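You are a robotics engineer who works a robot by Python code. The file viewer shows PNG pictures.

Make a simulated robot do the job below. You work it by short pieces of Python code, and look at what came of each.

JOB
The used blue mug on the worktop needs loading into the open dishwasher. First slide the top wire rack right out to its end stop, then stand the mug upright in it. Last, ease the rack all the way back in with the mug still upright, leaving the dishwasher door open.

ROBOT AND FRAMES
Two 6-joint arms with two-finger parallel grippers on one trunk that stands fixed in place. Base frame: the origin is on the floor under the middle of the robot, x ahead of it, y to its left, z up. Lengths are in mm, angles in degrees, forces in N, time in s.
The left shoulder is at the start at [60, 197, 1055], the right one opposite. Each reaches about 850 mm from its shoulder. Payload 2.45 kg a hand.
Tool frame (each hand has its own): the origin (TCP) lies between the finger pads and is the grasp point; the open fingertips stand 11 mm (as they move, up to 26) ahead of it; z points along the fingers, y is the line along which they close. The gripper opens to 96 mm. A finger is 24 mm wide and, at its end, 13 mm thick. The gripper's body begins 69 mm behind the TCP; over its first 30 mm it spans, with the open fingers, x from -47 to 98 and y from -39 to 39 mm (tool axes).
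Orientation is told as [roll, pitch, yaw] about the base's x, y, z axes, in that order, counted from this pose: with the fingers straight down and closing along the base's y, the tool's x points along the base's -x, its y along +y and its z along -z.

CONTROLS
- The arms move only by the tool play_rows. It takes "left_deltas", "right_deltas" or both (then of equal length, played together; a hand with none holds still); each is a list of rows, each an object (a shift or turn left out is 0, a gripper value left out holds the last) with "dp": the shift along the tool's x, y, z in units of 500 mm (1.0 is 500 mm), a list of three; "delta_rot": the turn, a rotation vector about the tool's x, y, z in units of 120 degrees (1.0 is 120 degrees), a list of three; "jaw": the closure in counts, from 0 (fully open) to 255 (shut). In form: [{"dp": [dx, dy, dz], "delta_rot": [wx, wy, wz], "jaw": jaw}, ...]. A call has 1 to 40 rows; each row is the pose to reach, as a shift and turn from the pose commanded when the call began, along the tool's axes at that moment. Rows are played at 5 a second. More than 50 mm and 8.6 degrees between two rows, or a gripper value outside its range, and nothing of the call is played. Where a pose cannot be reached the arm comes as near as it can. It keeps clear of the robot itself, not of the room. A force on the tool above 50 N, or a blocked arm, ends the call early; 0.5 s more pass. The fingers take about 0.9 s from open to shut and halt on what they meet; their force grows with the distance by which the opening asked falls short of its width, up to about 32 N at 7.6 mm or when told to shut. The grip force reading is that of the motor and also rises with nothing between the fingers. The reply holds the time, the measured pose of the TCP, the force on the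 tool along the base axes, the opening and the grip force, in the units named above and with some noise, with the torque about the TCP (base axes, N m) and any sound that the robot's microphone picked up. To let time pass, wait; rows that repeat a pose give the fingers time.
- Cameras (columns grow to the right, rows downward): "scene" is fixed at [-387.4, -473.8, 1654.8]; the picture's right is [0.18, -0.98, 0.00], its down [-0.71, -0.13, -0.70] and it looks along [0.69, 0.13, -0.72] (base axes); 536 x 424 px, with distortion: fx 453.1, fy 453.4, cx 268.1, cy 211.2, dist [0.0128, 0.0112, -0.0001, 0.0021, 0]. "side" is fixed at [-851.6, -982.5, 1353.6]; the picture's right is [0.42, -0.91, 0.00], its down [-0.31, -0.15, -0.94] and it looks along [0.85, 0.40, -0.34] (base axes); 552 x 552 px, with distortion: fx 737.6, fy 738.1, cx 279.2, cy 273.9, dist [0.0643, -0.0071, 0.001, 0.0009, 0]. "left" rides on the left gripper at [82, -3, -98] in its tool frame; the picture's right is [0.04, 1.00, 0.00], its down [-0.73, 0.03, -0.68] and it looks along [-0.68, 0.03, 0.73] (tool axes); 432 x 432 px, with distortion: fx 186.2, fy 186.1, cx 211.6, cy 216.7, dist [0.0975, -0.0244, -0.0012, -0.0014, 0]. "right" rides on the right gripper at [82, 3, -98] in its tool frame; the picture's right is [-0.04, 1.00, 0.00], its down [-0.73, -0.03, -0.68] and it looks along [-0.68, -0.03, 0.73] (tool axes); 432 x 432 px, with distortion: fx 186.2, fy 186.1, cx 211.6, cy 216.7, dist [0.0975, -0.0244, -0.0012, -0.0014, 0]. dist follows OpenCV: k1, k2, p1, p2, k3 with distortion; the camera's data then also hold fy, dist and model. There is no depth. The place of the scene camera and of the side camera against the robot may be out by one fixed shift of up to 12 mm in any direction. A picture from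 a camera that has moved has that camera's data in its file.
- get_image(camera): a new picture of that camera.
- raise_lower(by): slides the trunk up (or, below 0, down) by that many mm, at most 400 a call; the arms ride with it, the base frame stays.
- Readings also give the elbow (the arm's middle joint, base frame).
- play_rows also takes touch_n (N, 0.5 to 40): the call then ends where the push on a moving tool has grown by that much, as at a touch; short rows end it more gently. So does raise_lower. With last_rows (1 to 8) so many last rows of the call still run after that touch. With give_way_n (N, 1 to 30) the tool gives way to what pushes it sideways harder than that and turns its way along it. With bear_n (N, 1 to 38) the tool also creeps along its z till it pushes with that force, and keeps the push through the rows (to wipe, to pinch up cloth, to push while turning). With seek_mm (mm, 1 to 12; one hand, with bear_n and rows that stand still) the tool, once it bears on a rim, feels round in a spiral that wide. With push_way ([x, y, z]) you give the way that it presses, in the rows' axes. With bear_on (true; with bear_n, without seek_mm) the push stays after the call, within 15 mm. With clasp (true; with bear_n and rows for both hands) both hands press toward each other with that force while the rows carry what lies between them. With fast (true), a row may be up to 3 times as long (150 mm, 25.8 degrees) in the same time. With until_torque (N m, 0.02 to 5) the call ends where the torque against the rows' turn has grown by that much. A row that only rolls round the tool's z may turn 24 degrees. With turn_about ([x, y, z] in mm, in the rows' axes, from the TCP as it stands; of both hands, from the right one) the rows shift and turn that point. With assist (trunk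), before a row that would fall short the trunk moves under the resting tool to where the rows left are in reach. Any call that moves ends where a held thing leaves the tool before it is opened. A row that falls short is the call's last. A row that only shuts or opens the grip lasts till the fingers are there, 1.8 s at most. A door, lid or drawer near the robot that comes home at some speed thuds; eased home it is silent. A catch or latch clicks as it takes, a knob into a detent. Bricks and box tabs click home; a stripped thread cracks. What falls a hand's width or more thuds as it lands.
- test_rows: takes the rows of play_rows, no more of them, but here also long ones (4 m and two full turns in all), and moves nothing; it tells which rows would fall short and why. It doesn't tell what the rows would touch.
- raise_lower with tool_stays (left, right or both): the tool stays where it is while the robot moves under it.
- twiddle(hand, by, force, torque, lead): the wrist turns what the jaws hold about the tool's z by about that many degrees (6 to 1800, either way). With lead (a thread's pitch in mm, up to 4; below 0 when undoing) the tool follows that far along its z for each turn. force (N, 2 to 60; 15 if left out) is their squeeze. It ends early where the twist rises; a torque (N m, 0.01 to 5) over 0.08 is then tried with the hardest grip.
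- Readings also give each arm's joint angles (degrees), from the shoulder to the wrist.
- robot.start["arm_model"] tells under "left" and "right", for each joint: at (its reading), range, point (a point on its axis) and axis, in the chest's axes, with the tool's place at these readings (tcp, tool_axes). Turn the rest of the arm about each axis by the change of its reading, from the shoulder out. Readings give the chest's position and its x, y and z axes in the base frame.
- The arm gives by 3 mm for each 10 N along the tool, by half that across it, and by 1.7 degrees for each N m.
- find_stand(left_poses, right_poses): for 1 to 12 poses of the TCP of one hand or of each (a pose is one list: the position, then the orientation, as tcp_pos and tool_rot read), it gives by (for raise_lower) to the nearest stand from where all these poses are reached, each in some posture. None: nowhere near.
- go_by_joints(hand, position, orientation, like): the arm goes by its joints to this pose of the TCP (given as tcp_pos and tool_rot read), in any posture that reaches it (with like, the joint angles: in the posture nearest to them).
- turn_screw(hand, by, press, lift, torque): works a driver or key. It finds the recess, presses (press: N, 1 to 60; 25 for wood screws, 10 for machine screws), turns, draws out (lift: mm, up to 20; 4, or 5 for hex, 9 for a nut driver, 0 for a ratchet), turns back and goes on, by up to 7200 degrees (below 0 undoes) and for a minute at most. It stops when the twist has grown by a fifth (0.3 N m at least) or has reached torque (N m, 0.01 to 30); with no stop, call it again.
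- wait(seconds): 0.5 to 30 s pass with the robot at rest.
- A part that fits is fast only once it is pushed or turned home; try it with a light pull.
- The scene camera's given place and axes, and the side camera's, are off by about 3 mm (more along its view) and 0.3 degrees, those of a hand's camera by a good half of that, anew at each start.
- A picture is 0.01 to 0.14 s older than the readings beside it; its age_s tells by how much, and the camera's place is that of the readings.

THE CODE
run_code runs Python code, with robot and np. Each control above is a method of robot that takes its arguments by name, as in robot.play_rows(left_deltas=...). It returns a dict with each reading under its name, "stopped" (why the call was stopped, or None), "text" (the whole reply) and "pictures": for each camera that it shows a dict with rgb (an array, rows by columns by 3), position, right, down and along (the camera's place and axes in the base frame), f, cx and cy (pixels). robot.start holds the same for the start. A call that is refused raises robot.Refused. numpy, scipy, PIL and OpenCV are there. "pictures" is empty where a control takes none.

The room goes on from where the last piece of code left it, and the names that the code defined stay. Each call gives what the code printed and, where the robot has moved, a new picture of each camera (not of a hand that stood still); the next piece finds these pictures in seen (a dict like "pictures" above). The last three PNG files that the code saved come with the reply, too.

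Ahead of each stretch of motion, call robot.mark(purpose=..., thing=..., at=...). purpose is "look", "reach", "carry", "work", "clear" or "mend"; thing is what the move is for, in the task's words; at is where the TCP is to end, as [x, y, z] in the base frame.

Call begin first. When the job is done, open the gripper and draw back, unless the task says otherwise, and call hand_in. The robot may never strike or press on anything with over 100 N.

Request:
begin()

```text
The code runs in /workdir/runs/start0.
time_s: 0.0
left_tcp_pos: [465.7, -23.4, 1169.2]
left_tool_rot: [0.0, 0.0, 0.0]
left_contact_force: [-0.2, -0.5, 0.0]
left_ft_torque: [0.0, 0.03, -0.01]
left_finger_gap: 96.1
left_grip_force: 0.0
left_joint angles: [-38.5, 36.9, 0.0, 61.1, -15.6, 94.5, 39.1]
left_elbow: [240.8, 145.8, 1335.0]
right_tcp_pos: [303.2, -318.0, 1208.0]
right_tool_rot: [0.0, 0.1, 0.0]
right_contact_force: [-0.4, -0.6, -0.5]
right_ft_torque: [-0.03, 0.02, -0.02]
right_finger_gap: 96.3
right_grip_force: 0.0
right_joint angles: [-3.7, -12.7, 0.0, 97.7, -20.1, 95.9, 1.7]
right_elbow: [20.2, -314.4, 1368.6]
trunk travel left (down, up): [-530.0, 60.0]
chest position: [0.7, 0.9, 1053.7]
chest axes: [[1.0, 0.0004, -0.0004], [-0.0004, 1.0, 0.0], [0.0004, 0.0, 1.0]]
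at 0 s; pictures: scene, right, left, side
```

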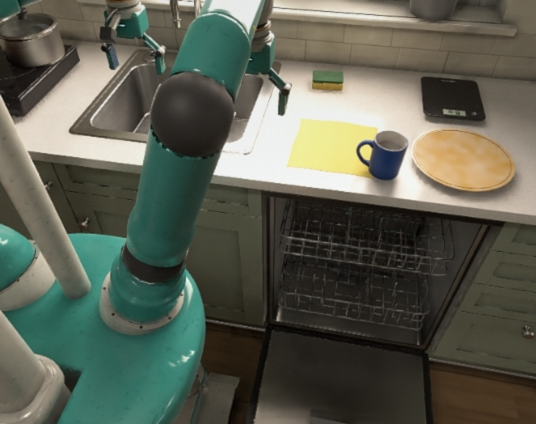

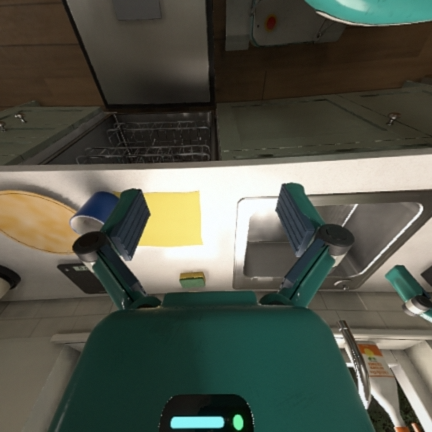

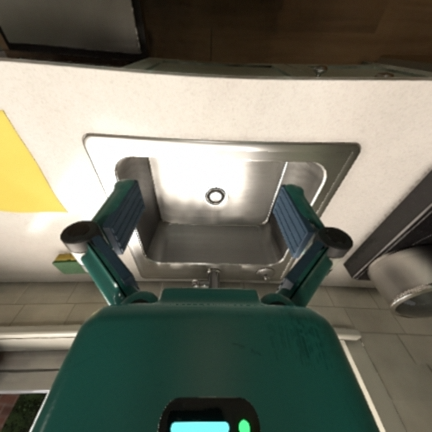

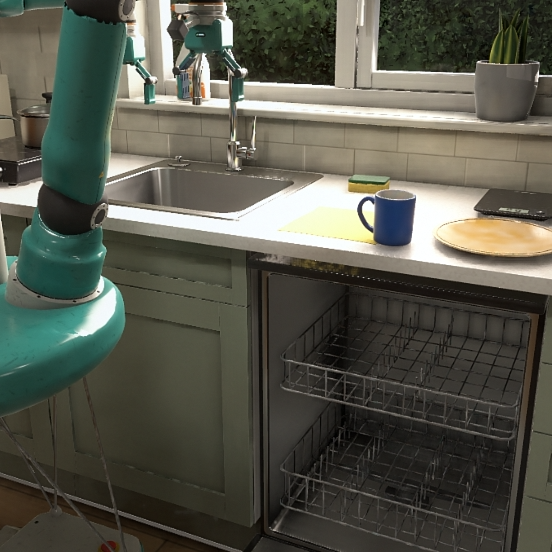

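```python
import numpy as np, cv2
from PIL import Image
S=robot.start
print(S.keys())
for k,v in S['pictures'].items():
    print(k,{a:(b if a!='rgb' else b.shape) for a,b in v.items()})
print(S['arm_model'])
def crop(p,box,s,name,gamma=1.0):
    im=p['rgb'] if isinstance(p,dict) else p
    x0,y0,x1,y1=box
    c=im[y0:y1,x0:x1].astype(np.float32)/255
    c=(c**gamma*255).astype(np.uint8)
    c=cv2.resize(c,None,fx=s,fy=s,interpolation=cv2.INTER_CUBIC)
    Image.fromarray(c).save(name)
P0=S['pictures']
crop(P0['scene'],(255,180,495,350),5,'a.png',0.6)
crop(P0['side'],(255,260,552,552),4,'b.png',0.7)
crop(P0['right'],(40,80,260,260),5,'c.png',0.6)
```

```text
dict_keys(['stopped', 'text', 'time_s', 'left_tcp_pos', 'left_tool_rot', 'left_contact_force', 'left_ft_torque', 'left_finger_gap', 'left_grip_force', 'left_joint angles', 'left_elbow', 'right_tcp_pos', 'right_tool_rot', 'right_contact_force', 'right_ft_torque', 'right_finger_gap', 'right_grip_force', 'right_joint angles', 'right_elbow', 'trunk travel left (down, up)', 'chest position', 'chest axes', 'pictures', 'arm_model'])
scene {'position': array([-387.4, -473.8, 1654.8]), 'right': array([ 0.1796, -0.9837,  0.    ]), 'down': array([-0.7052, -0.1287, -0.6973]), 'along': array([ 0.6859,  0.1252, -0.7168]), 'f': 453.1, 'cx': 268.1, 'cy': 211.2, 'fy': 453.4, 'dist': array([ 0.0128,  0.0112, -0.0001,  0.0021,  0.    ]), 'model': 'radial', 'age_s': 0.06, 'rgb': (424, 536, 3)}
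right {'position': array([ 223.1, -316.1, 1306.7]), 'right': array([0.0404, 0.9992, 0.0017]), 'down': array([ 0.7341, -0.0309,  0.6783]), 'along': array([ 0.6778, -0.0262, -0.7348]), 'f': 186.2, 'cx': 211.6, 'cy': 216.7, 'fy': 186.1, 'dist': array([ 0.0975, -0.0244, -0.0012, -0.0014,  0.    ]), 'model': 'radial', 'age_s': 0.027, 'rgb': (432, 432, 3)}
left {'position': array([ 384. ,  -26.7, 1267.1]), 'right': array([-4.090e-02,  9.992e-01,  6.000e-04]), 'down': array([0.733 , 0.0296, 0.6795]), 'along': array([ 0.679 ,  0.0282, -0.7336]), 'f': 186.2, 'cx': 211.6, 'cy': 216.7, 'fy': 186.1, 'dist': array([ 0.0975, -0.0244, -0.0012, -0.0014,  0.    ]), 'model': 'radial', 'age_s': 0.035, 'rgb': (432, 432, 3)}
side {'position': array([-851.6, -982.5, 1353.6]), 'right': array([ 0.4242, -0.9056,  0.    ]), 'down': array([-0.3101, -0.1453, -0.9395]), 'along': array([ 0.8508,  0.3985, -0.3425]), 'f': 737.6, 'cx': 279.2, 'cy': 273.9, 'fy': 738.1, 'dist': array([ 0.0643, -0.0071,  0.001 ,  0.0009,  0.    ]), 'model': 'radial', 'age_s': 0.088, 'rgb': (552, 552, 3)}
{'left': {'at': [-38.55, 36.94, 0.0, 61.14, -15.61, 94.5, 39.06], 'range': [[-129.0, 129.0], [-84.0, 118.0], [0.0, 0.0], [2.0, 147.0], [-164.0, 164.0], [-115.0, 115.0], [-172.0, 172.0]], 'point': [[59.6, 143.0, -147.0], [59.6, 197.2, 1.5], [106.7, 189.4, 89.8], [239.0, 147.3, 282.0], [313.5, 99.1, 323.3], [463.7, -22.6, 338.8], [463.8, -22.7, 268.8]], 'axis': [[-0.0004, 0.3429, 0.9394], [0.6233, 0.7347, -0.2679], [0.0, 0.0, 0.0], [0.6233, 0.7347, -0.2679], [-0.7743, 0.6278, -0.0799], [0.6298, 0.7768, 0.0004], [-0.0013, 0.0006, 1.0]], 'slides': [False, False, False, False, False, False, False], 'tcp': [464.0, -22.8, 117.2], 'tool_axes': [[-1.0, -0.0004, -0.0013], [-0.0004, 1.0, -0.0006], [0.0013, -0.0006, -1.0]]}, 'right':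 {'at': [-3.7, -12.66, 0.0, 97.69, -20.12, 95.94, 1.74], 'range': [[-129.0, 129.0], [-84.0, 118.0], [0.0, 0.0], [2.0, 147.0], [-164.0, 164.0], [-115.0, 115.0], [-172.0, 172.0]], 'point': [[59.6, -142.9, -147.0], [59.6, -197.2, 1.5], [37.6, -232.1, 93.1], [20.8, -314.2, 314.8], [108.4, -323.7, 357.4], [301.2, -317.7, 377.6], [301.2, -317.7, 307.6]], 'axis': [[0.0004, 0.3429, -0.9394], [-0.0646, 0.9374, 0.3421], [0.0, 0.0, 0.0], [-0.0646, 0.9374, 0.3421], [0.9941, 0.0307, 0.1038], [-0.0308, 0.9995, 0.0001], [0.0003, 0.0001, -1.0]], 'slides': [False, False, False, False, False, False, False], 'tcp': [301.3, -317.7, 156.0], 'tool_axes': [[-1.0, -0.0004, -0.0003], [-0.0004, 1.0, 0.0001], [0.0003, 0.0001, -1.0]]}}
at 0 s; pictures: a.png, b.png, c.png
```

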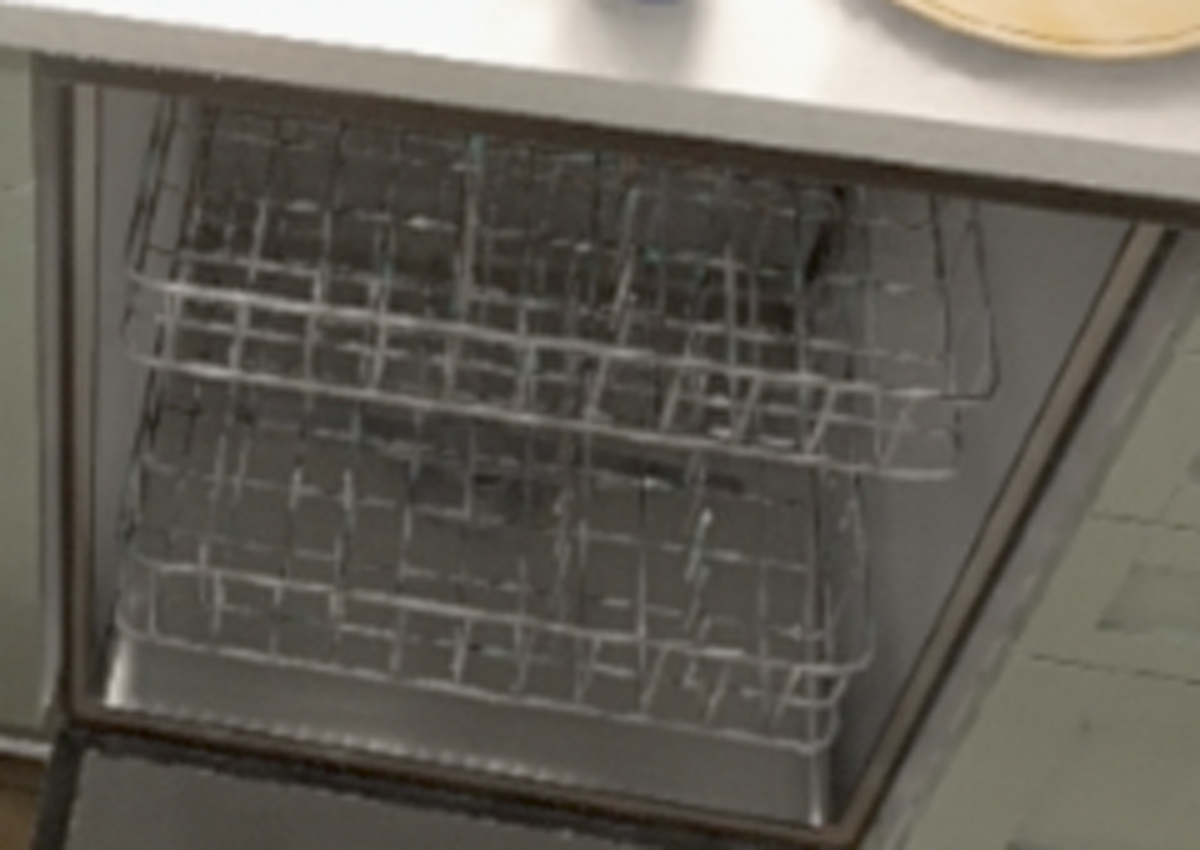

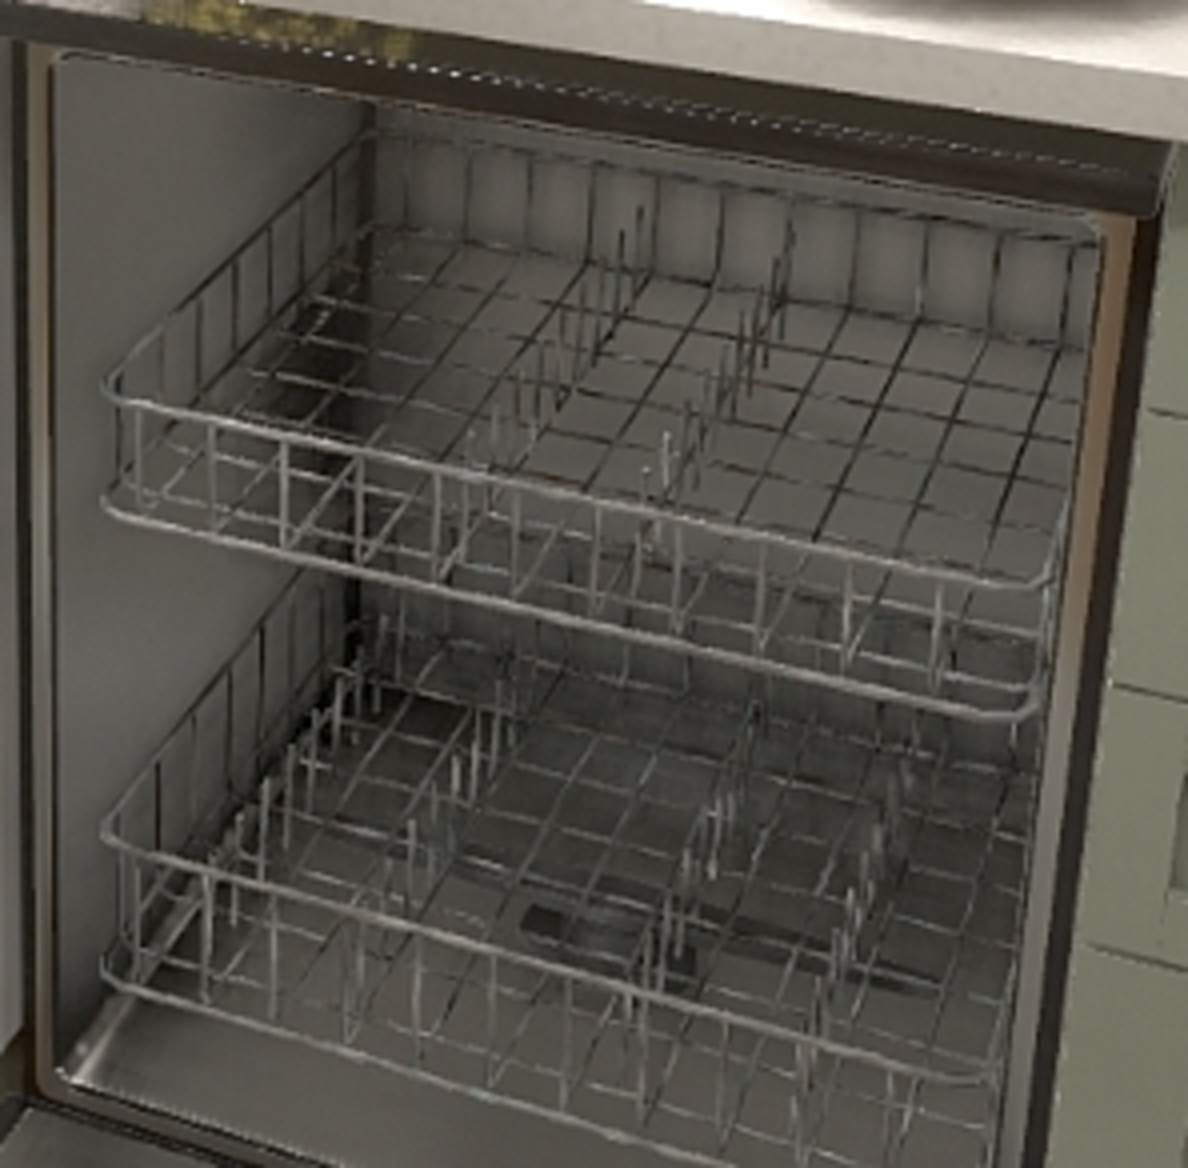

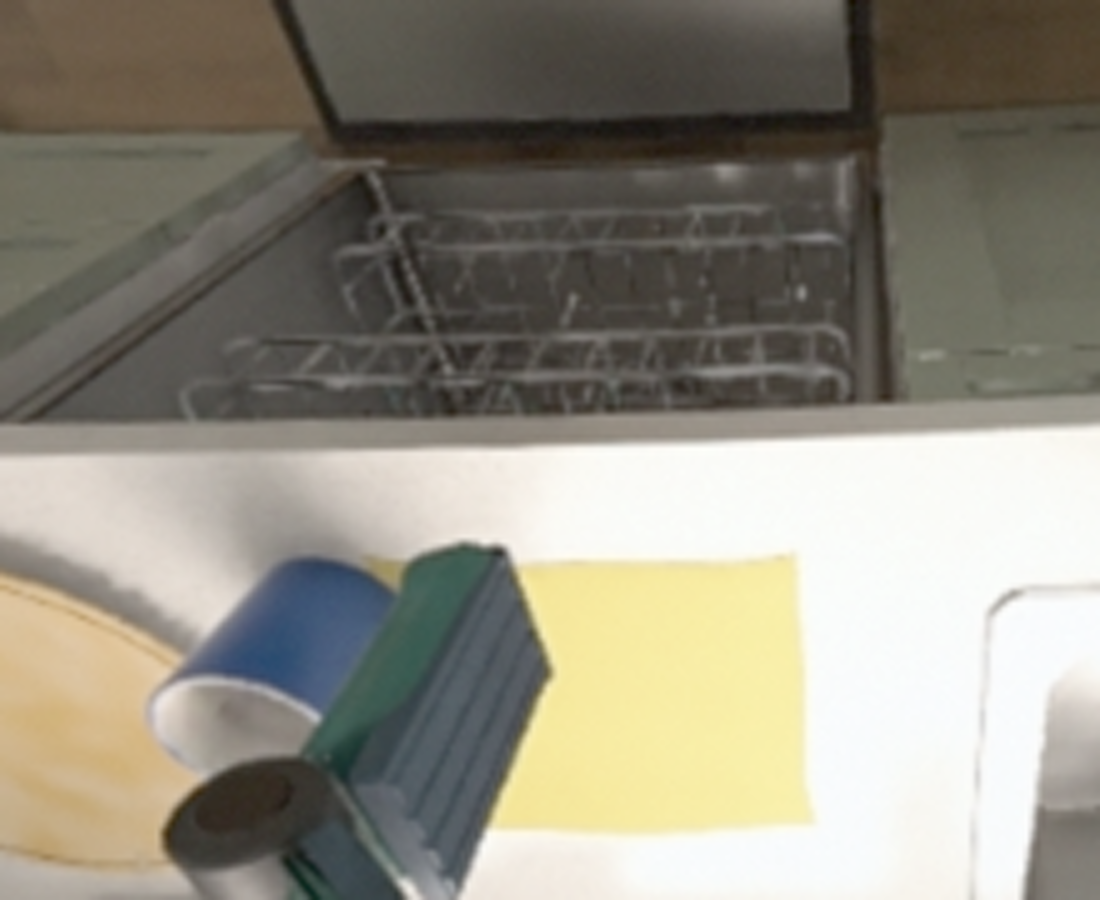

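```python
def Kd(p): return np.array([[p['f'],0,p['cx']],[0,p['fy'],p['cy']],[0,0,1]]),np.array(p['dist'],float)
def Rc(p): return np.array([p['right'],p['down'],p['along']],float)
def ray(p,uv):
    K,d=Kd(p)
    n=cv2.undistortPointsIter(np.array([[uv]],float),K,d,None,None,(cv2.TERM_CRITERIA_COUNT|cv2.TERM_CRITERIA_EPS,100,1e-10))[0,0]
    v=Rc(p).T@np.array([n[0],n[1],1]); return np.array(p['position'],float),v/np.linalg.norm(v)
def proj(p,X):
    X=np.atleast_2d(np.array(X,float)); K,d=Kd(p)
    c=(X-np.array(p['position']))@Rc(p).T
    return cv2.projectPoints(c,np.zeros(3),np.zeros(3),K,d)[0][:,0]
def tri(obs):
    A=np.zeros((3,3));b=np.zeros(3)
    for p,uv in obs:
        o,v=ray(p,uv);M=np.eye(3)-np.outer(v,v);A+=M;b+=M@o
    X=np.linalg.solve(A,b)
    return X.round(1),[ (proj(p,X)[0]-uv).round(1).tolist() for p,uv in obs]
def onp(p,uv,ax,val):
    o,v=ray(p,uv);return (o+v*(val-o[ax])/v[ax]).round(1)
def un(box,s,uv): return (box[0]+(uv[0]+.5)/s-.5, box[1]+(uv[1]+.5)/s-.5)
def avg(cam,n=8):
    L=[]
    for i in range(n):
        r=robot.get_image(camera=cam); p=r['pictures'][cam]; L.append(p['rgb'].astype(np.float32))
    p=dict(p); p['rgb']=np.clip(np.mean(L,0),0,255).round().astype(np.uint8); return p
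A0={c:avg(c) for c in ['scene','side','right','left']}
crop(A0['scene'],(340,115,430,195),12,'a.png',1)
crop(A0['side'],(345,175,435,260),12,'b.png',1)
crop(A0['right'],(55,175,145,260),12,'c.png',1)
bs=(255,180);bd=(255,260);br=(40,80)
sc,sd,rt=A0['scene'],A0['side'],A0['right']
print('FL top',tri([(sc,un(bs,5,(140,283))),(sd,un(bd,4,(112,393))),(rt,un(br,5,(838,376)))]))
print('FR top',tri([(sc,un(bs,5,(990,395))),(sd,un(bd,4,(1040,583))),(rt,un(br,5,(192,388)))]))
print('FL bot',tri([(sc,un(bs,5,(133,355))),(sd,un(bd,4,(110,508))),(rt,un(br,5,(832,331)))]))
print('FR bot',tri([(sc,un(bs,5,(950,472))),(sd,un(bd,4,(1025,712))),(rt,un(br,5,(232,346)))]))
print(robot.wait.__doc__)
```

```text
FL top (array([ 542.9, -345.1,  587.1]), [[-1.6, -2.0], [2.8, 0.7], [0.0, -1.8]])
FR top (array([ 546.6, -855.5,  586.2]), [[-2.5, -2.0], [1.5, 1.9], [-1.7, -0.7]])
FL bot (array([ 536.8, -346.9,  518.3]), [[-0.4, -0.9], [2.8, -0.2], [0.9, -1.4]])
FR bot (array([ 543. , -854.8,  513.9]), [[-1.3, -1.9], [1.0, 1.6], [-0.9, -0.9]])
None
at 0 s; pictures: a.png, b.png, c.png
```

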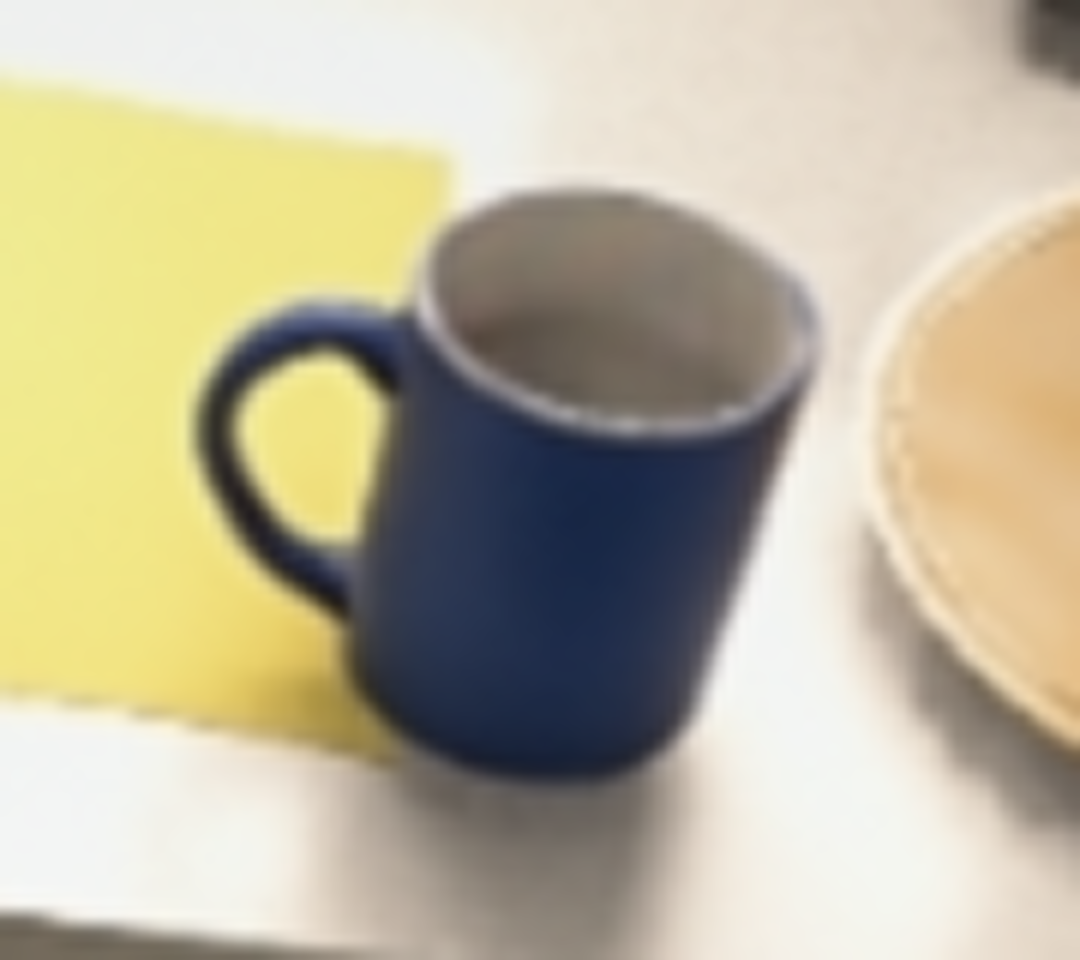

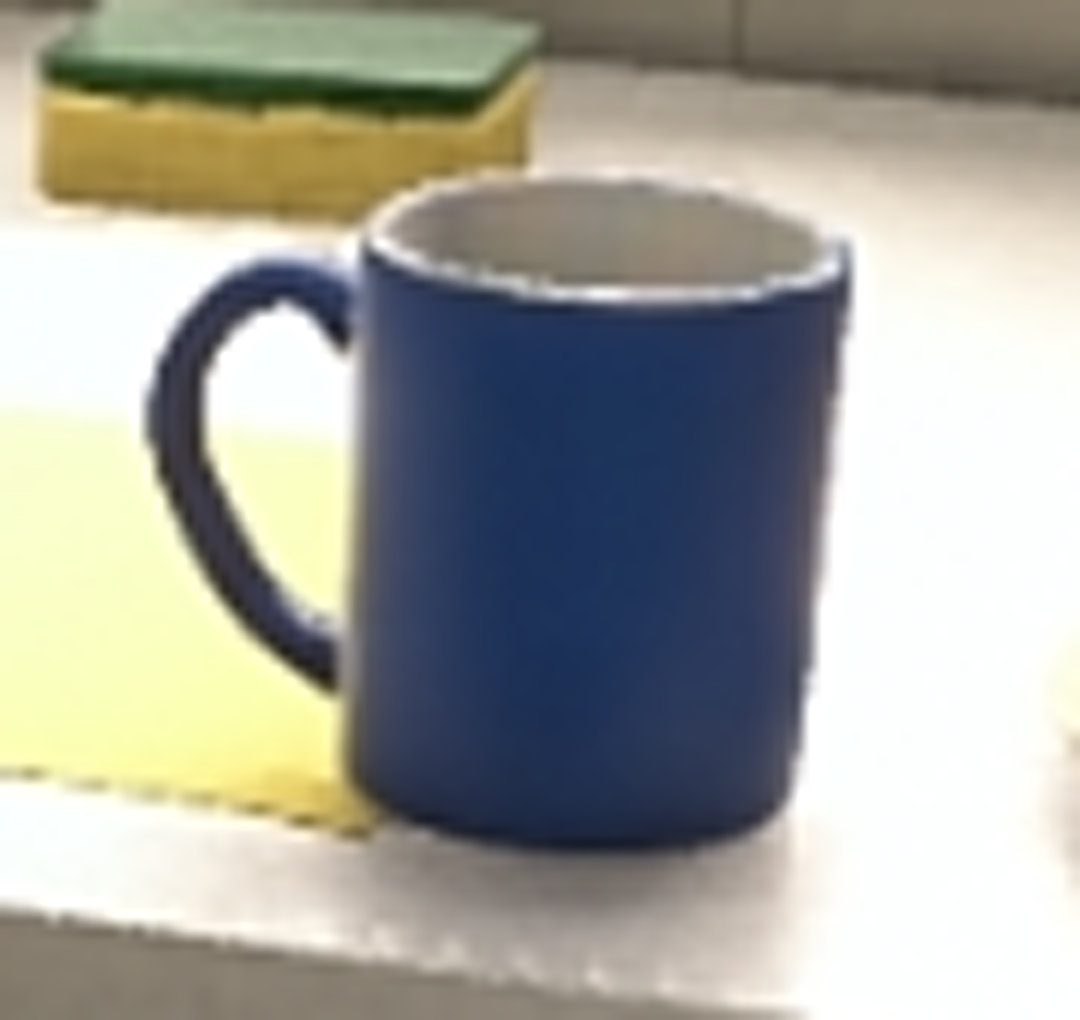

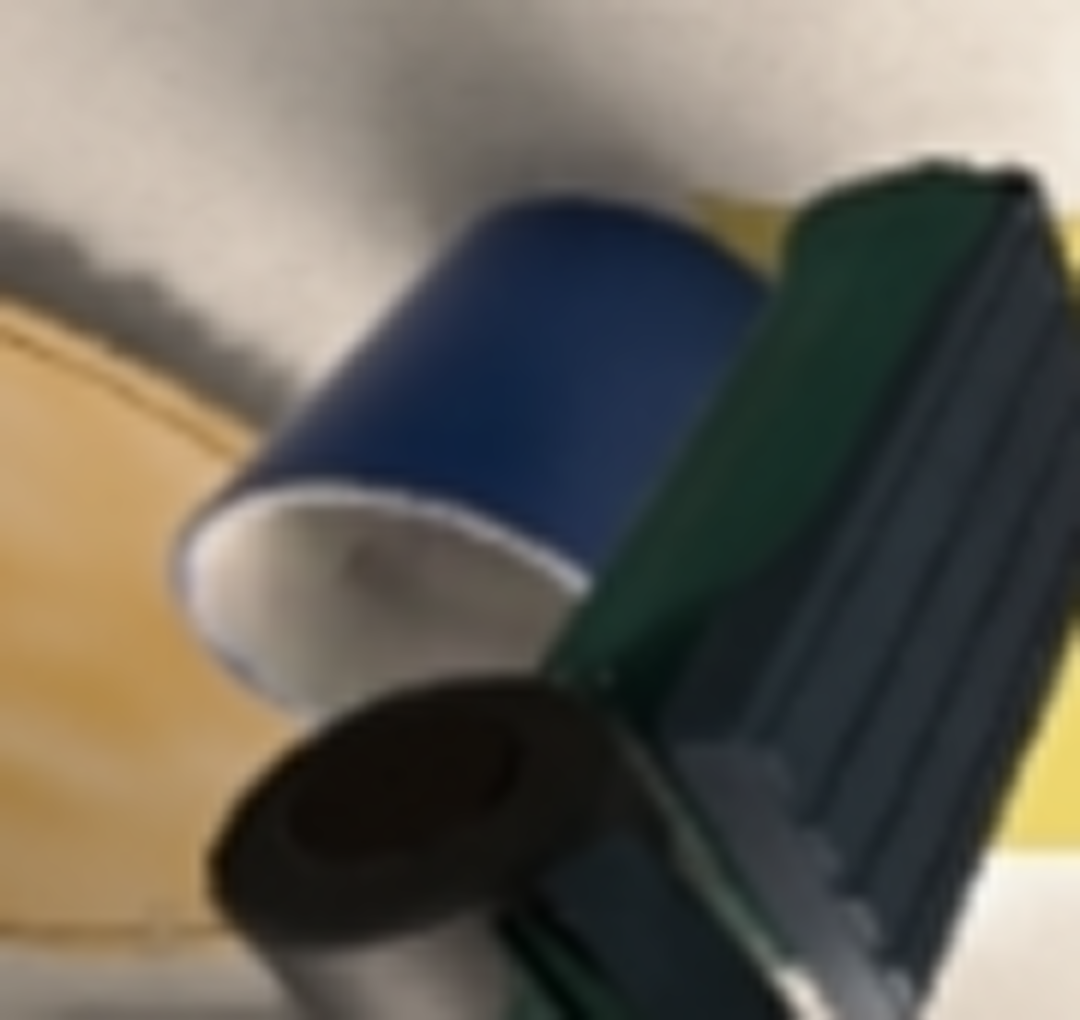

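```python
crop(A0['scene'],(220,50,500,200),5,'a.png',1.6)
crop(A0['side'],(220,160,552,280),4,'b.png',2.2)
a=A0['right']['rgb'][170:310,40:260]; b=A0['left']['rgb'][95:290,0:220]
crop(np.vstack([a,b]),(0,0,220,335),4,'c.png',1.5)
```

```text
at 0 s; pictures: a.png, b.png, c.png
```

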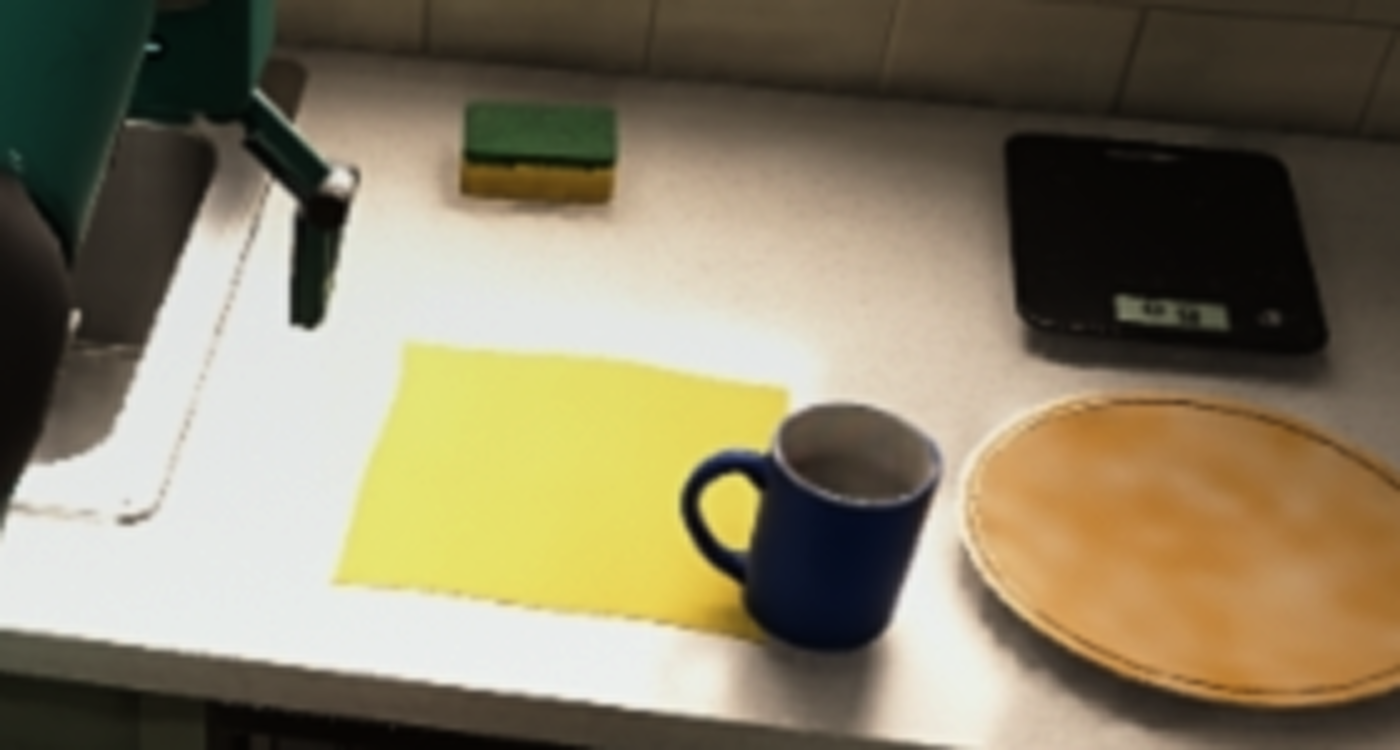

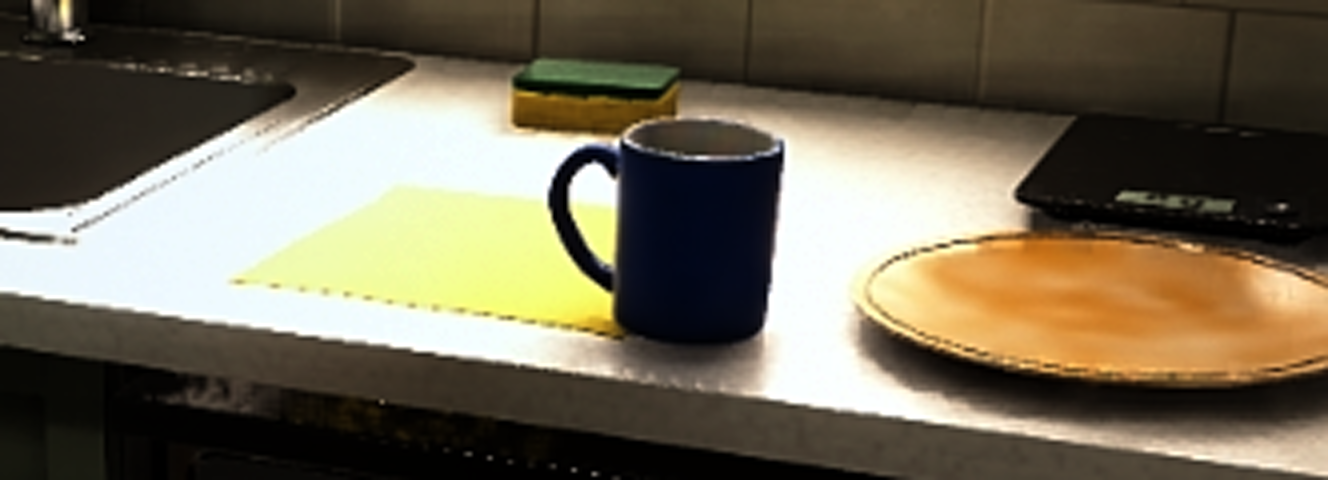

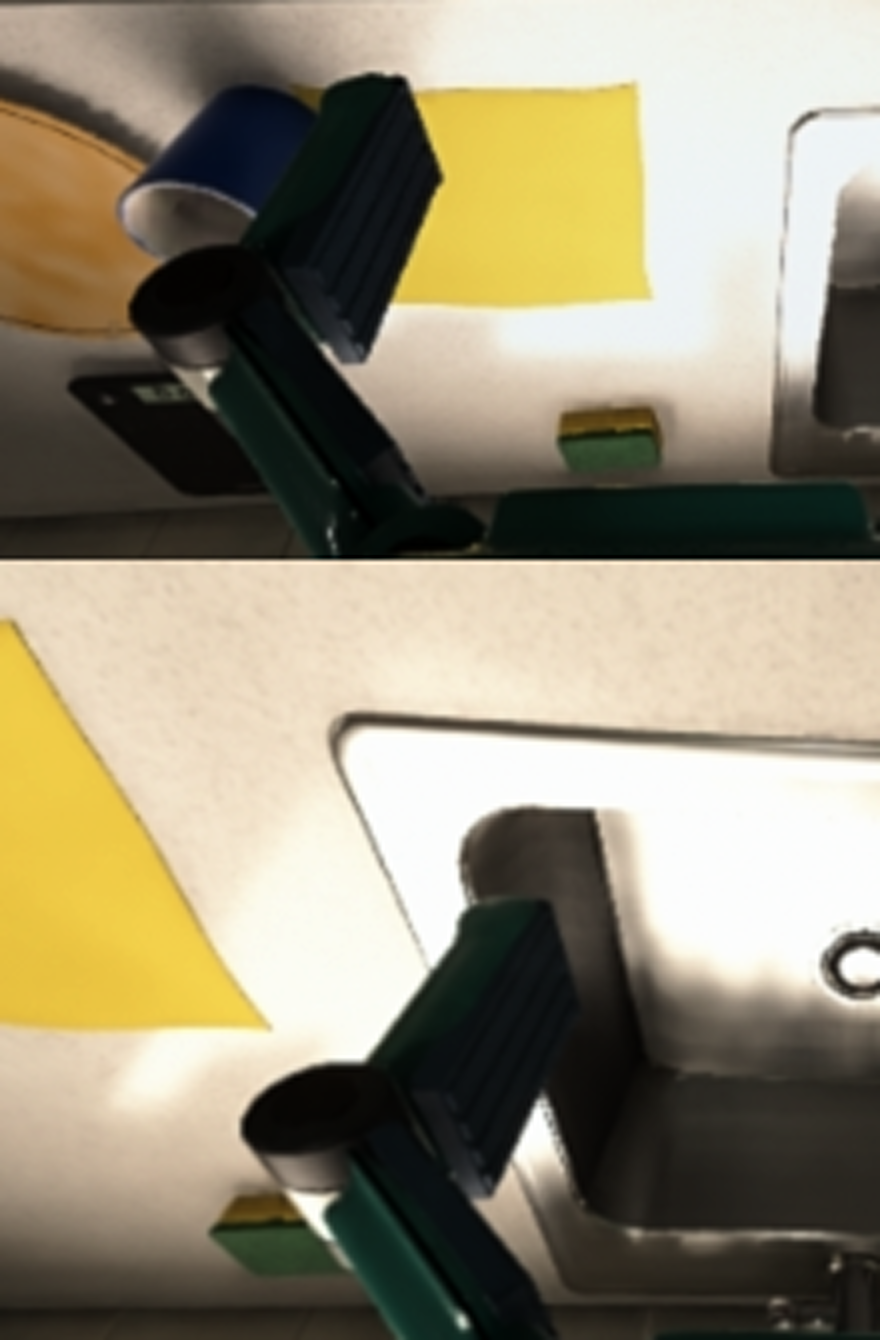

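```python
lf=A0['left']
fs=lambda uv:un((220,50),5,uv); fd=lambda uv:un((220,160),4,uv); fr=lambda uv:un((40,170),4,uv); fl=lambda uv:un((0,95),4,(uv[0],uv[1]-560))
pts={'clothFL':dict(sc=fs((333,583)),sd=fd((229,282)),rt=fr((637,82)),lf=fl((12,619))),
'clothBL':dict(sc=fs((405,342)),sd=fd((392,185)),rt=fr((652,298)),lf=fl((272,1029))),
'clothFR':dict(sc=un((340,115),12,(392,770)),sd=un((345,175),12,(362,838)),rt=un((55,175),12,(690,192))),
'spongeFRtop':dict(sc=fs((617,155)),sd=fd((663,89)),rt=fr((557,444)),lf=fl((211,1235))),
'spongeBRtop':dict(sc=fs((615,107)),sd=fd((681,68)),rt=fr((568,473)),lf=fl((255,1275))),
'spongeFLbot':dict(sc=fs((462,195)),sd=fd((513,125)),rt=fr((652,408))),
}
C=dict(sc=sc,sd=sd,rt=rt,lf=lf)
for n,d in pts.items():
    print(n,'all',tri([(C[k],v) for k,v in d.items()]))
    print('   fixed',tri([(C[k],v) for k,v in d.items() if k in('sc','sd')]))
    if 'lf' in d: print('   hands',tri([(C[k],v) for k,v in d.items() if k in('rt','lf')]))
```

```text
clothFL all (array([ 490.8, -356.2,  911.7]), [[-1.5, -0.9], [3.4, -0.3], [0.9, -1.1], [-0.7, -1.4]])
   fixed (array([ 477.4, -358.7,  917.1]), [[-1.3, 1.0], [1.8, -1.0]])
   hands (array([ 494.1, -358.6,  910.3]), [[0.1, -0.3], [-0.2, 0.6]])
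clothBL all (array([ 705.9, -361.7,  913.3]), [[-2.3, -0.8], [3.8, -0.3], [0.9, -0.6], [-1.2, -1.3]])
   fixed (array([ 683.8, -366.3,  921.5]), [[-1.6, 1.3], [2.1, -1.4]])
   hands (array([ 714.4, -365.5,  908.6]), [[-0.0, -0.0], [-0.0, 0.0]])
clothFR all (array([ 481.8, -571. ,  912.7]), [[-1.7, -1.3], [2.8, -0.6], [0.0, -2.1]])
   fixed (array([ 469. , -572. ,  917.2]), [[-1.1, 0.8], [1.4, -0.9]])
spongeFRtop all (array([ 883.9, -466. ,  942.2]), [[-2.4, -1.0], [2.7, 0.1], [0.3, -0.4], [-1.2, -0.6]])
   fixed (array([ 857.5, -470.6,  951. ]), [[-1.1, 1.0], [1.5, -1.1]])
   hands (array([ 892.1, -468.7,  939.1]), [[-0.0, -0.1], [-0.0, 0.1]])
spongeBRtop all (array([ 936.9, -461.3,  944. ]), [[-2.2, -0.7], [2.7, 0.1], [0.7, -0.5], [-1.6, -0.3]])
   fixed (array([ 910.9, -465.4,  952.8]), [[-1.1, 1.0], [1.5, -1.1]])
   hands (array([ 950. , -466.4,  938.2]), [[0.0, -0.2], [-0.1, 0.3]])
spongeFLbot all (array([ 857.7, -377. ,  919.4]), [[-2.0, -0.5], [2.1, -1.2], [-0.5, -1.3]])
   fixed (array([ 843.3, -380.8,  922.9]), [[-1.2, 1.1], [1.6, -1.1]])
at 0 s; pictures: none, as the robot has not moved
```

```python
def over(p,box,s,name,pts=None,lines=None,gamma=1.0):
    x0,y0,x1,y1=box
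    c=p['rgb'][y0:y1,x0:x1].astype(np.float32)/255
    c=cv2.resize((c**gamma*255).astype(np.uint8),None,fx=s,fy=s,interpolation=cv2.INTER_CUBIC)
    f=lambda X:((proj(p,X)-[x0,y0]+.5)*s-.5).round().astype(np.int32)
    if pts is not None:
        for q in f(pts): cv2.circle(c,(int(q[0]),int(q[1])),3,(255,0,0),-1)
    for L in (lines or []): cv2.polylines(c,[f(L)],False,(255,0,0),1,cv2.LINE_AA)
    Image.fromarray(c).save(name)
tips=[np.array(S[h+'_tcp_pos'])+[dx,sy*y,-11] for h in('left','right') for sy in(-1,1) for y in(48,61) for dx in(-12,12)]
over(sc,(90,20,310,130),6,'a.png',tips)
over(sd,(120,20,270,120),8,'b.png',tips)
```

```text
at 0 s; pictures: a.png, b.png
```

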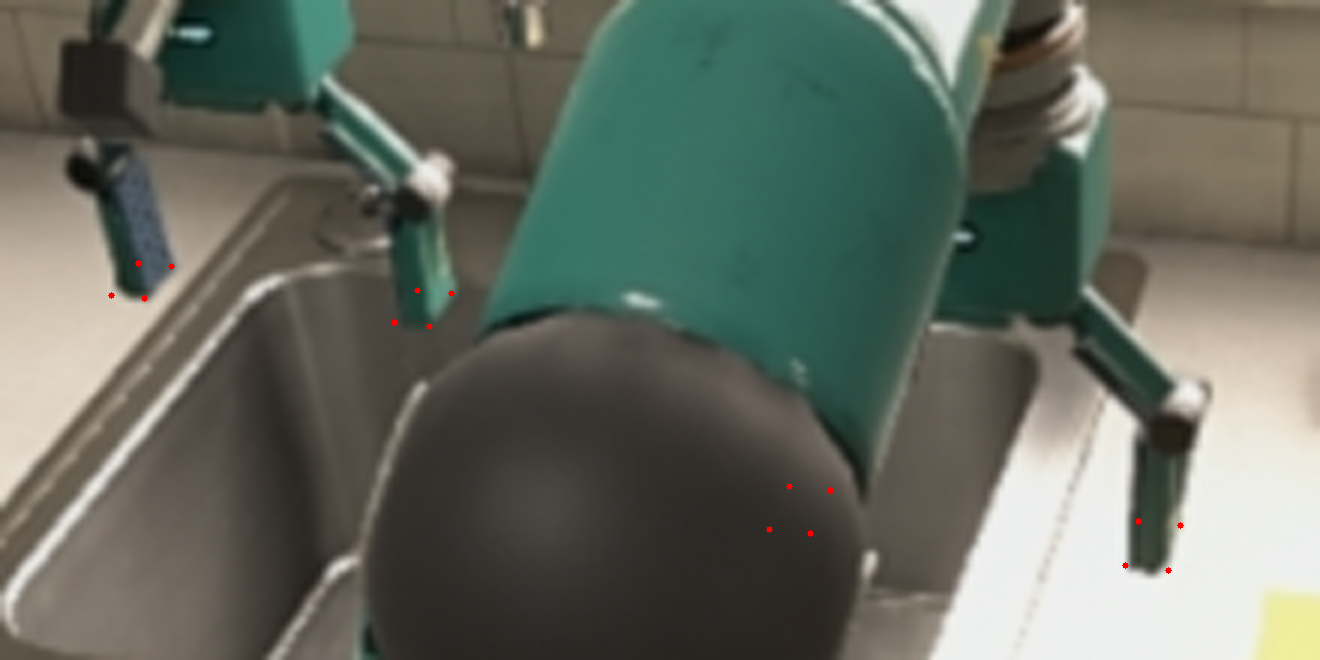

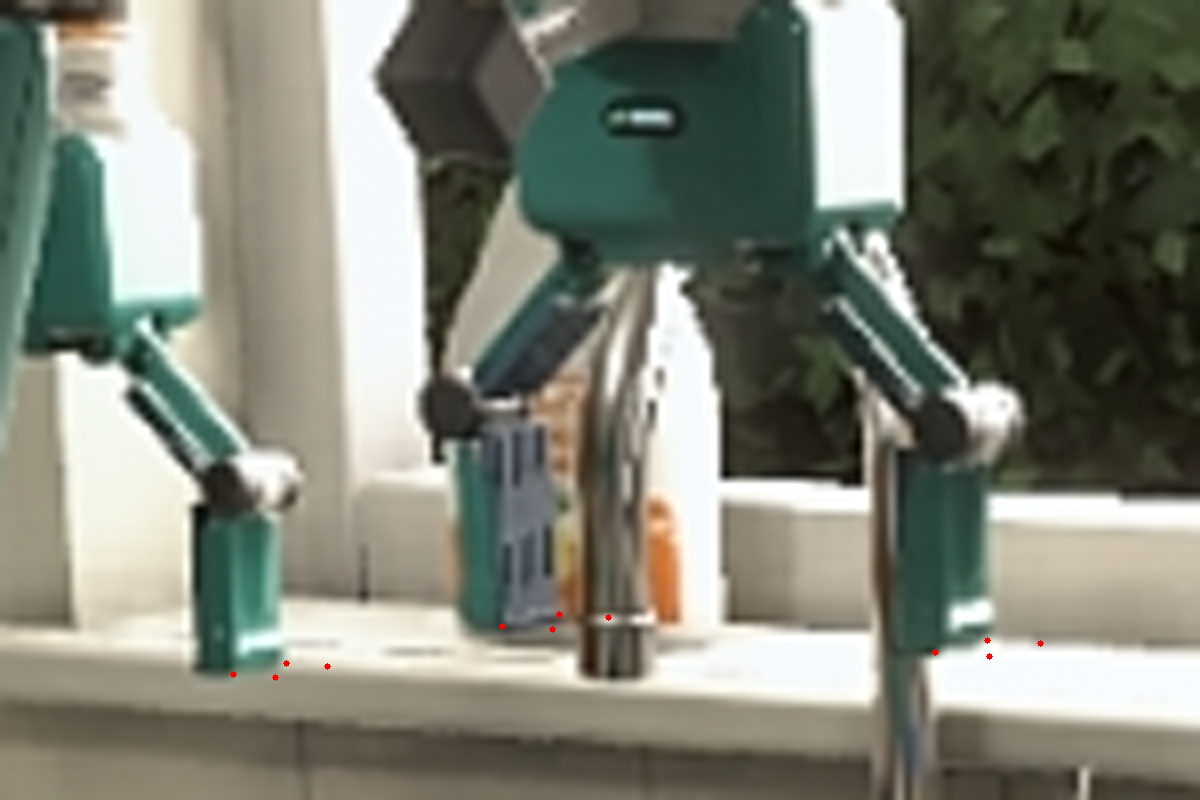

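```python
from scipy.optimize import least_squares
from scipy.spatial.transform import Rotation as Ro, Slerp
pts['FLtop']=dict(sc=un(bs,5,(140,283)),sd=un(bd,4,(112,393)),rt=un(br,5,(838,376)))
pts['FRtop']=dict(sc=un(bs,5,(990,395)),sd=un(bd,4,(1040,583)),rt=un(br,5,(192,388)))
pts['FLbot']=dict(sc=un(bs,5,(133,355)),sd=un(bd,4,(110,508)),rt=un(br,5,(832,331)))
pts['FRbot']=dict(sc=un(bs,5,(950,472)),sd=un(bd,4,(1025,712)),rt=un(br,5,(232,346)))
Lp=np.array(S['left_tcp_pos']);Rp=np.array(S['right_tcp_pos'])
g1=lambda uv:un((90,20),6,uv); g2=lambda uv:un((120,20),8,uv)
known=[('sc',Lp+[-12,48,-11],g1((146,298))),('sc',Lp+[12,48,-11],g1((173,267))),('sc',Lp+[-12,-48,-11],g1((397,322))),('sc',Rp+[-12,-48,-11],g1((1129,566))),
('sd',Rp+[-12,48,-11],g2((503,627))),('sd',Rp+[12,48,-11],g2((558,617))),('sd',Rp+[-12,-48,-11],g2((890,650))),('sd',Lp+[-12,-48,-11],g2((195,670)))]
def adj(p,v):
    q=dict(p);R=Ro.from_rotvec(np.radians(v[3:6])).as_matrix()
    q['position']=np.array(p['position'])+v[:3]
    for k in('right','down','along'): q[k]=R@np.array(p[k])
    return q
names=list(pts);ck=['sc','sd','rt','lf']
X0=np.array([tri([(C[k],v) for k,v in pts[n].items()])[0] for n in names])
def res(x):
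    cs={k:adj(C[k],x[6*i:6*i+6]) for i,k in enumerate(ck)};X=x[24:].reshape(-1,3);r=[]
    for n,Xn in zip(names,X):
        for k,uv in pts[n].items(): r+=list((proj(cs[k],Xn)[0]-uv)/(0.4 if n[0]=='c' else 0.8))
    for k,Xn,uv in known: r+=list((proj(cs[k],Xn)[0]-uv)/0.7)
    r+=list(x[:24]/np.array(([7]*3+[.25]*3)*2+([1.5]*3+[.15]*3)*2))
    return np.array(r)
o=least_squares(res,np.r_[np.zeros(24),X0.ravel()])
print(o.cost,o.x[:24].reshape(4,6).round(2));print(dict(zip(names,o.x[24:].reshape(-1,3).round(1).tolist())))
ADJ={'scene':o.x[:6],'side':o.x[6:12]}
sc2,sd2,rt2,lf2=[adj(C[k],o.x[6*i:6*i+6]) for i,k in enumerate(ck)]
# mug rim fit
m1=lambda uv:un((340,115),12,uv); m2=lambda uv:un((345,175),12,uv); m3=lambda uv:un((55,175),12,uv)
rim=[(sc2,[m1(u) for u in [(423,295),(460,365),(540,413),(650,432),(760,408),(811,335),(775,262),(680,203),(570,185),(465,215)]]),
(sd2,[m2(u) for u in [(368,235),(430,268),(520,288),(620,296),(740,293),(838,255),(760,200),(620,172),(480,178)]]),
(rt2,[m3(u) for u in [(185,575),(230,510),(330,490),(450,515),(570,580),(240,665)]])]
def rr(x): return [np.linalg.norm((lambda o,v:o+v*(x[2]-o[2])/v[2])(*ray(p,u))[:2]-x[:2])-x[3] for p,U in rim for u in U]
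o2=least_squares(rr,[520,-590,1010,40]);print('rim',o2.x.round(1),np.round(o2.fun,1))
MUG=o2.x
print('handle outer',tri([(sc2,m1((200,420))),(sd2,m2((148,410)))]),'handle top',tri([(sc2,m1((325,322))),(sd2,m2((285,275)))]))
for u in[(0,628),(500,690),(900,742)]: print('edge',onp(sc2,fs(u),2,911))
for u in[(0,292),(600,372),(1200,460)]: print('edge',onp(sd2,fd(u),2,911))
th=np.linspace(0,2*np.pi,60)
circ=lambda c,r,z:np.c_[c[0]+r*np.cos(th),c[1]+r*np.sin(th),z+0*th]
L=[circ(MUG,MUG[3]+2,MUG[2]),circ(MUG,MUG[3]+1,913)]
over(sc2,(340,115,430,195),8,'a.png',lines=L);over(sd2,(345,175,435,260),8,'b.png',lines=L)
crop(sd2,(270,280,545,450),5,'c.png',0.7)
```

```text
15.498547836223654 [[ 2.66 -0.84 -3.78 -0.06 -0.19  0.26]
 [-1.67 -4.1   0.46  0.19  0.14 -0.36]
 [-0.97  0.92 -0.66 -0.04  0.05  0.04]
 [ 0.14 -0.03 -0.44  0.02  0.01  0.01]]
{'clothFL': [493.7, -358.3, 909.1], 'clothBL': [712.3, -363.7, 909.2], 'clothFR': [488.6, -574.3, 907.6], 'spongeFRtop': [893.6, -469.5, 937.3], 'spongeBRtop': [948.3, -464.6, 938.7], 'spongeFLbot': [880.3, -377.3, 908.5], 'FLtop': [547.0, -346.8, 583.7], 'FRtop': [554.8, -860.9, 579.6], 'FLbot': [542.4, -347.5, 512.7], 'FRbot': [551.3, -860.3, 506.4]}
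rim [ 523.6 -600.  1003.4   38.7] [-1.4  0.4  2.   2.1  1.  -1.1 -2.1 -0.4  0.6 -0.7 -0.1 -0.4  1.2  2.2
  3.5 -0.5 -2.3  4.8  3.1 -0.7 -1.  -1.3 -3.  -4.2 -1.8]
handle outer (array([ 519.4, -524.5,  966.8]), [[-0.0, 0.0], [0.1, -0.0]]) handle top (array([ 524.1, -545.7,  990.9]), [[0.0, -0.0], [0.0, 0.0]])
edge [ 427.5 -201.6  911. ]
edge [ 428.3 -449.8  911. ]
edge [ 427.1 -637.9  911. ]
edge [ 422.5 -261.1  911. ]
edge [ 423.7 -584.8  911. ]
edge [ 413.7 -857.8  911. ]
at 0 s; pictures: a.png, b.png, c.png
```

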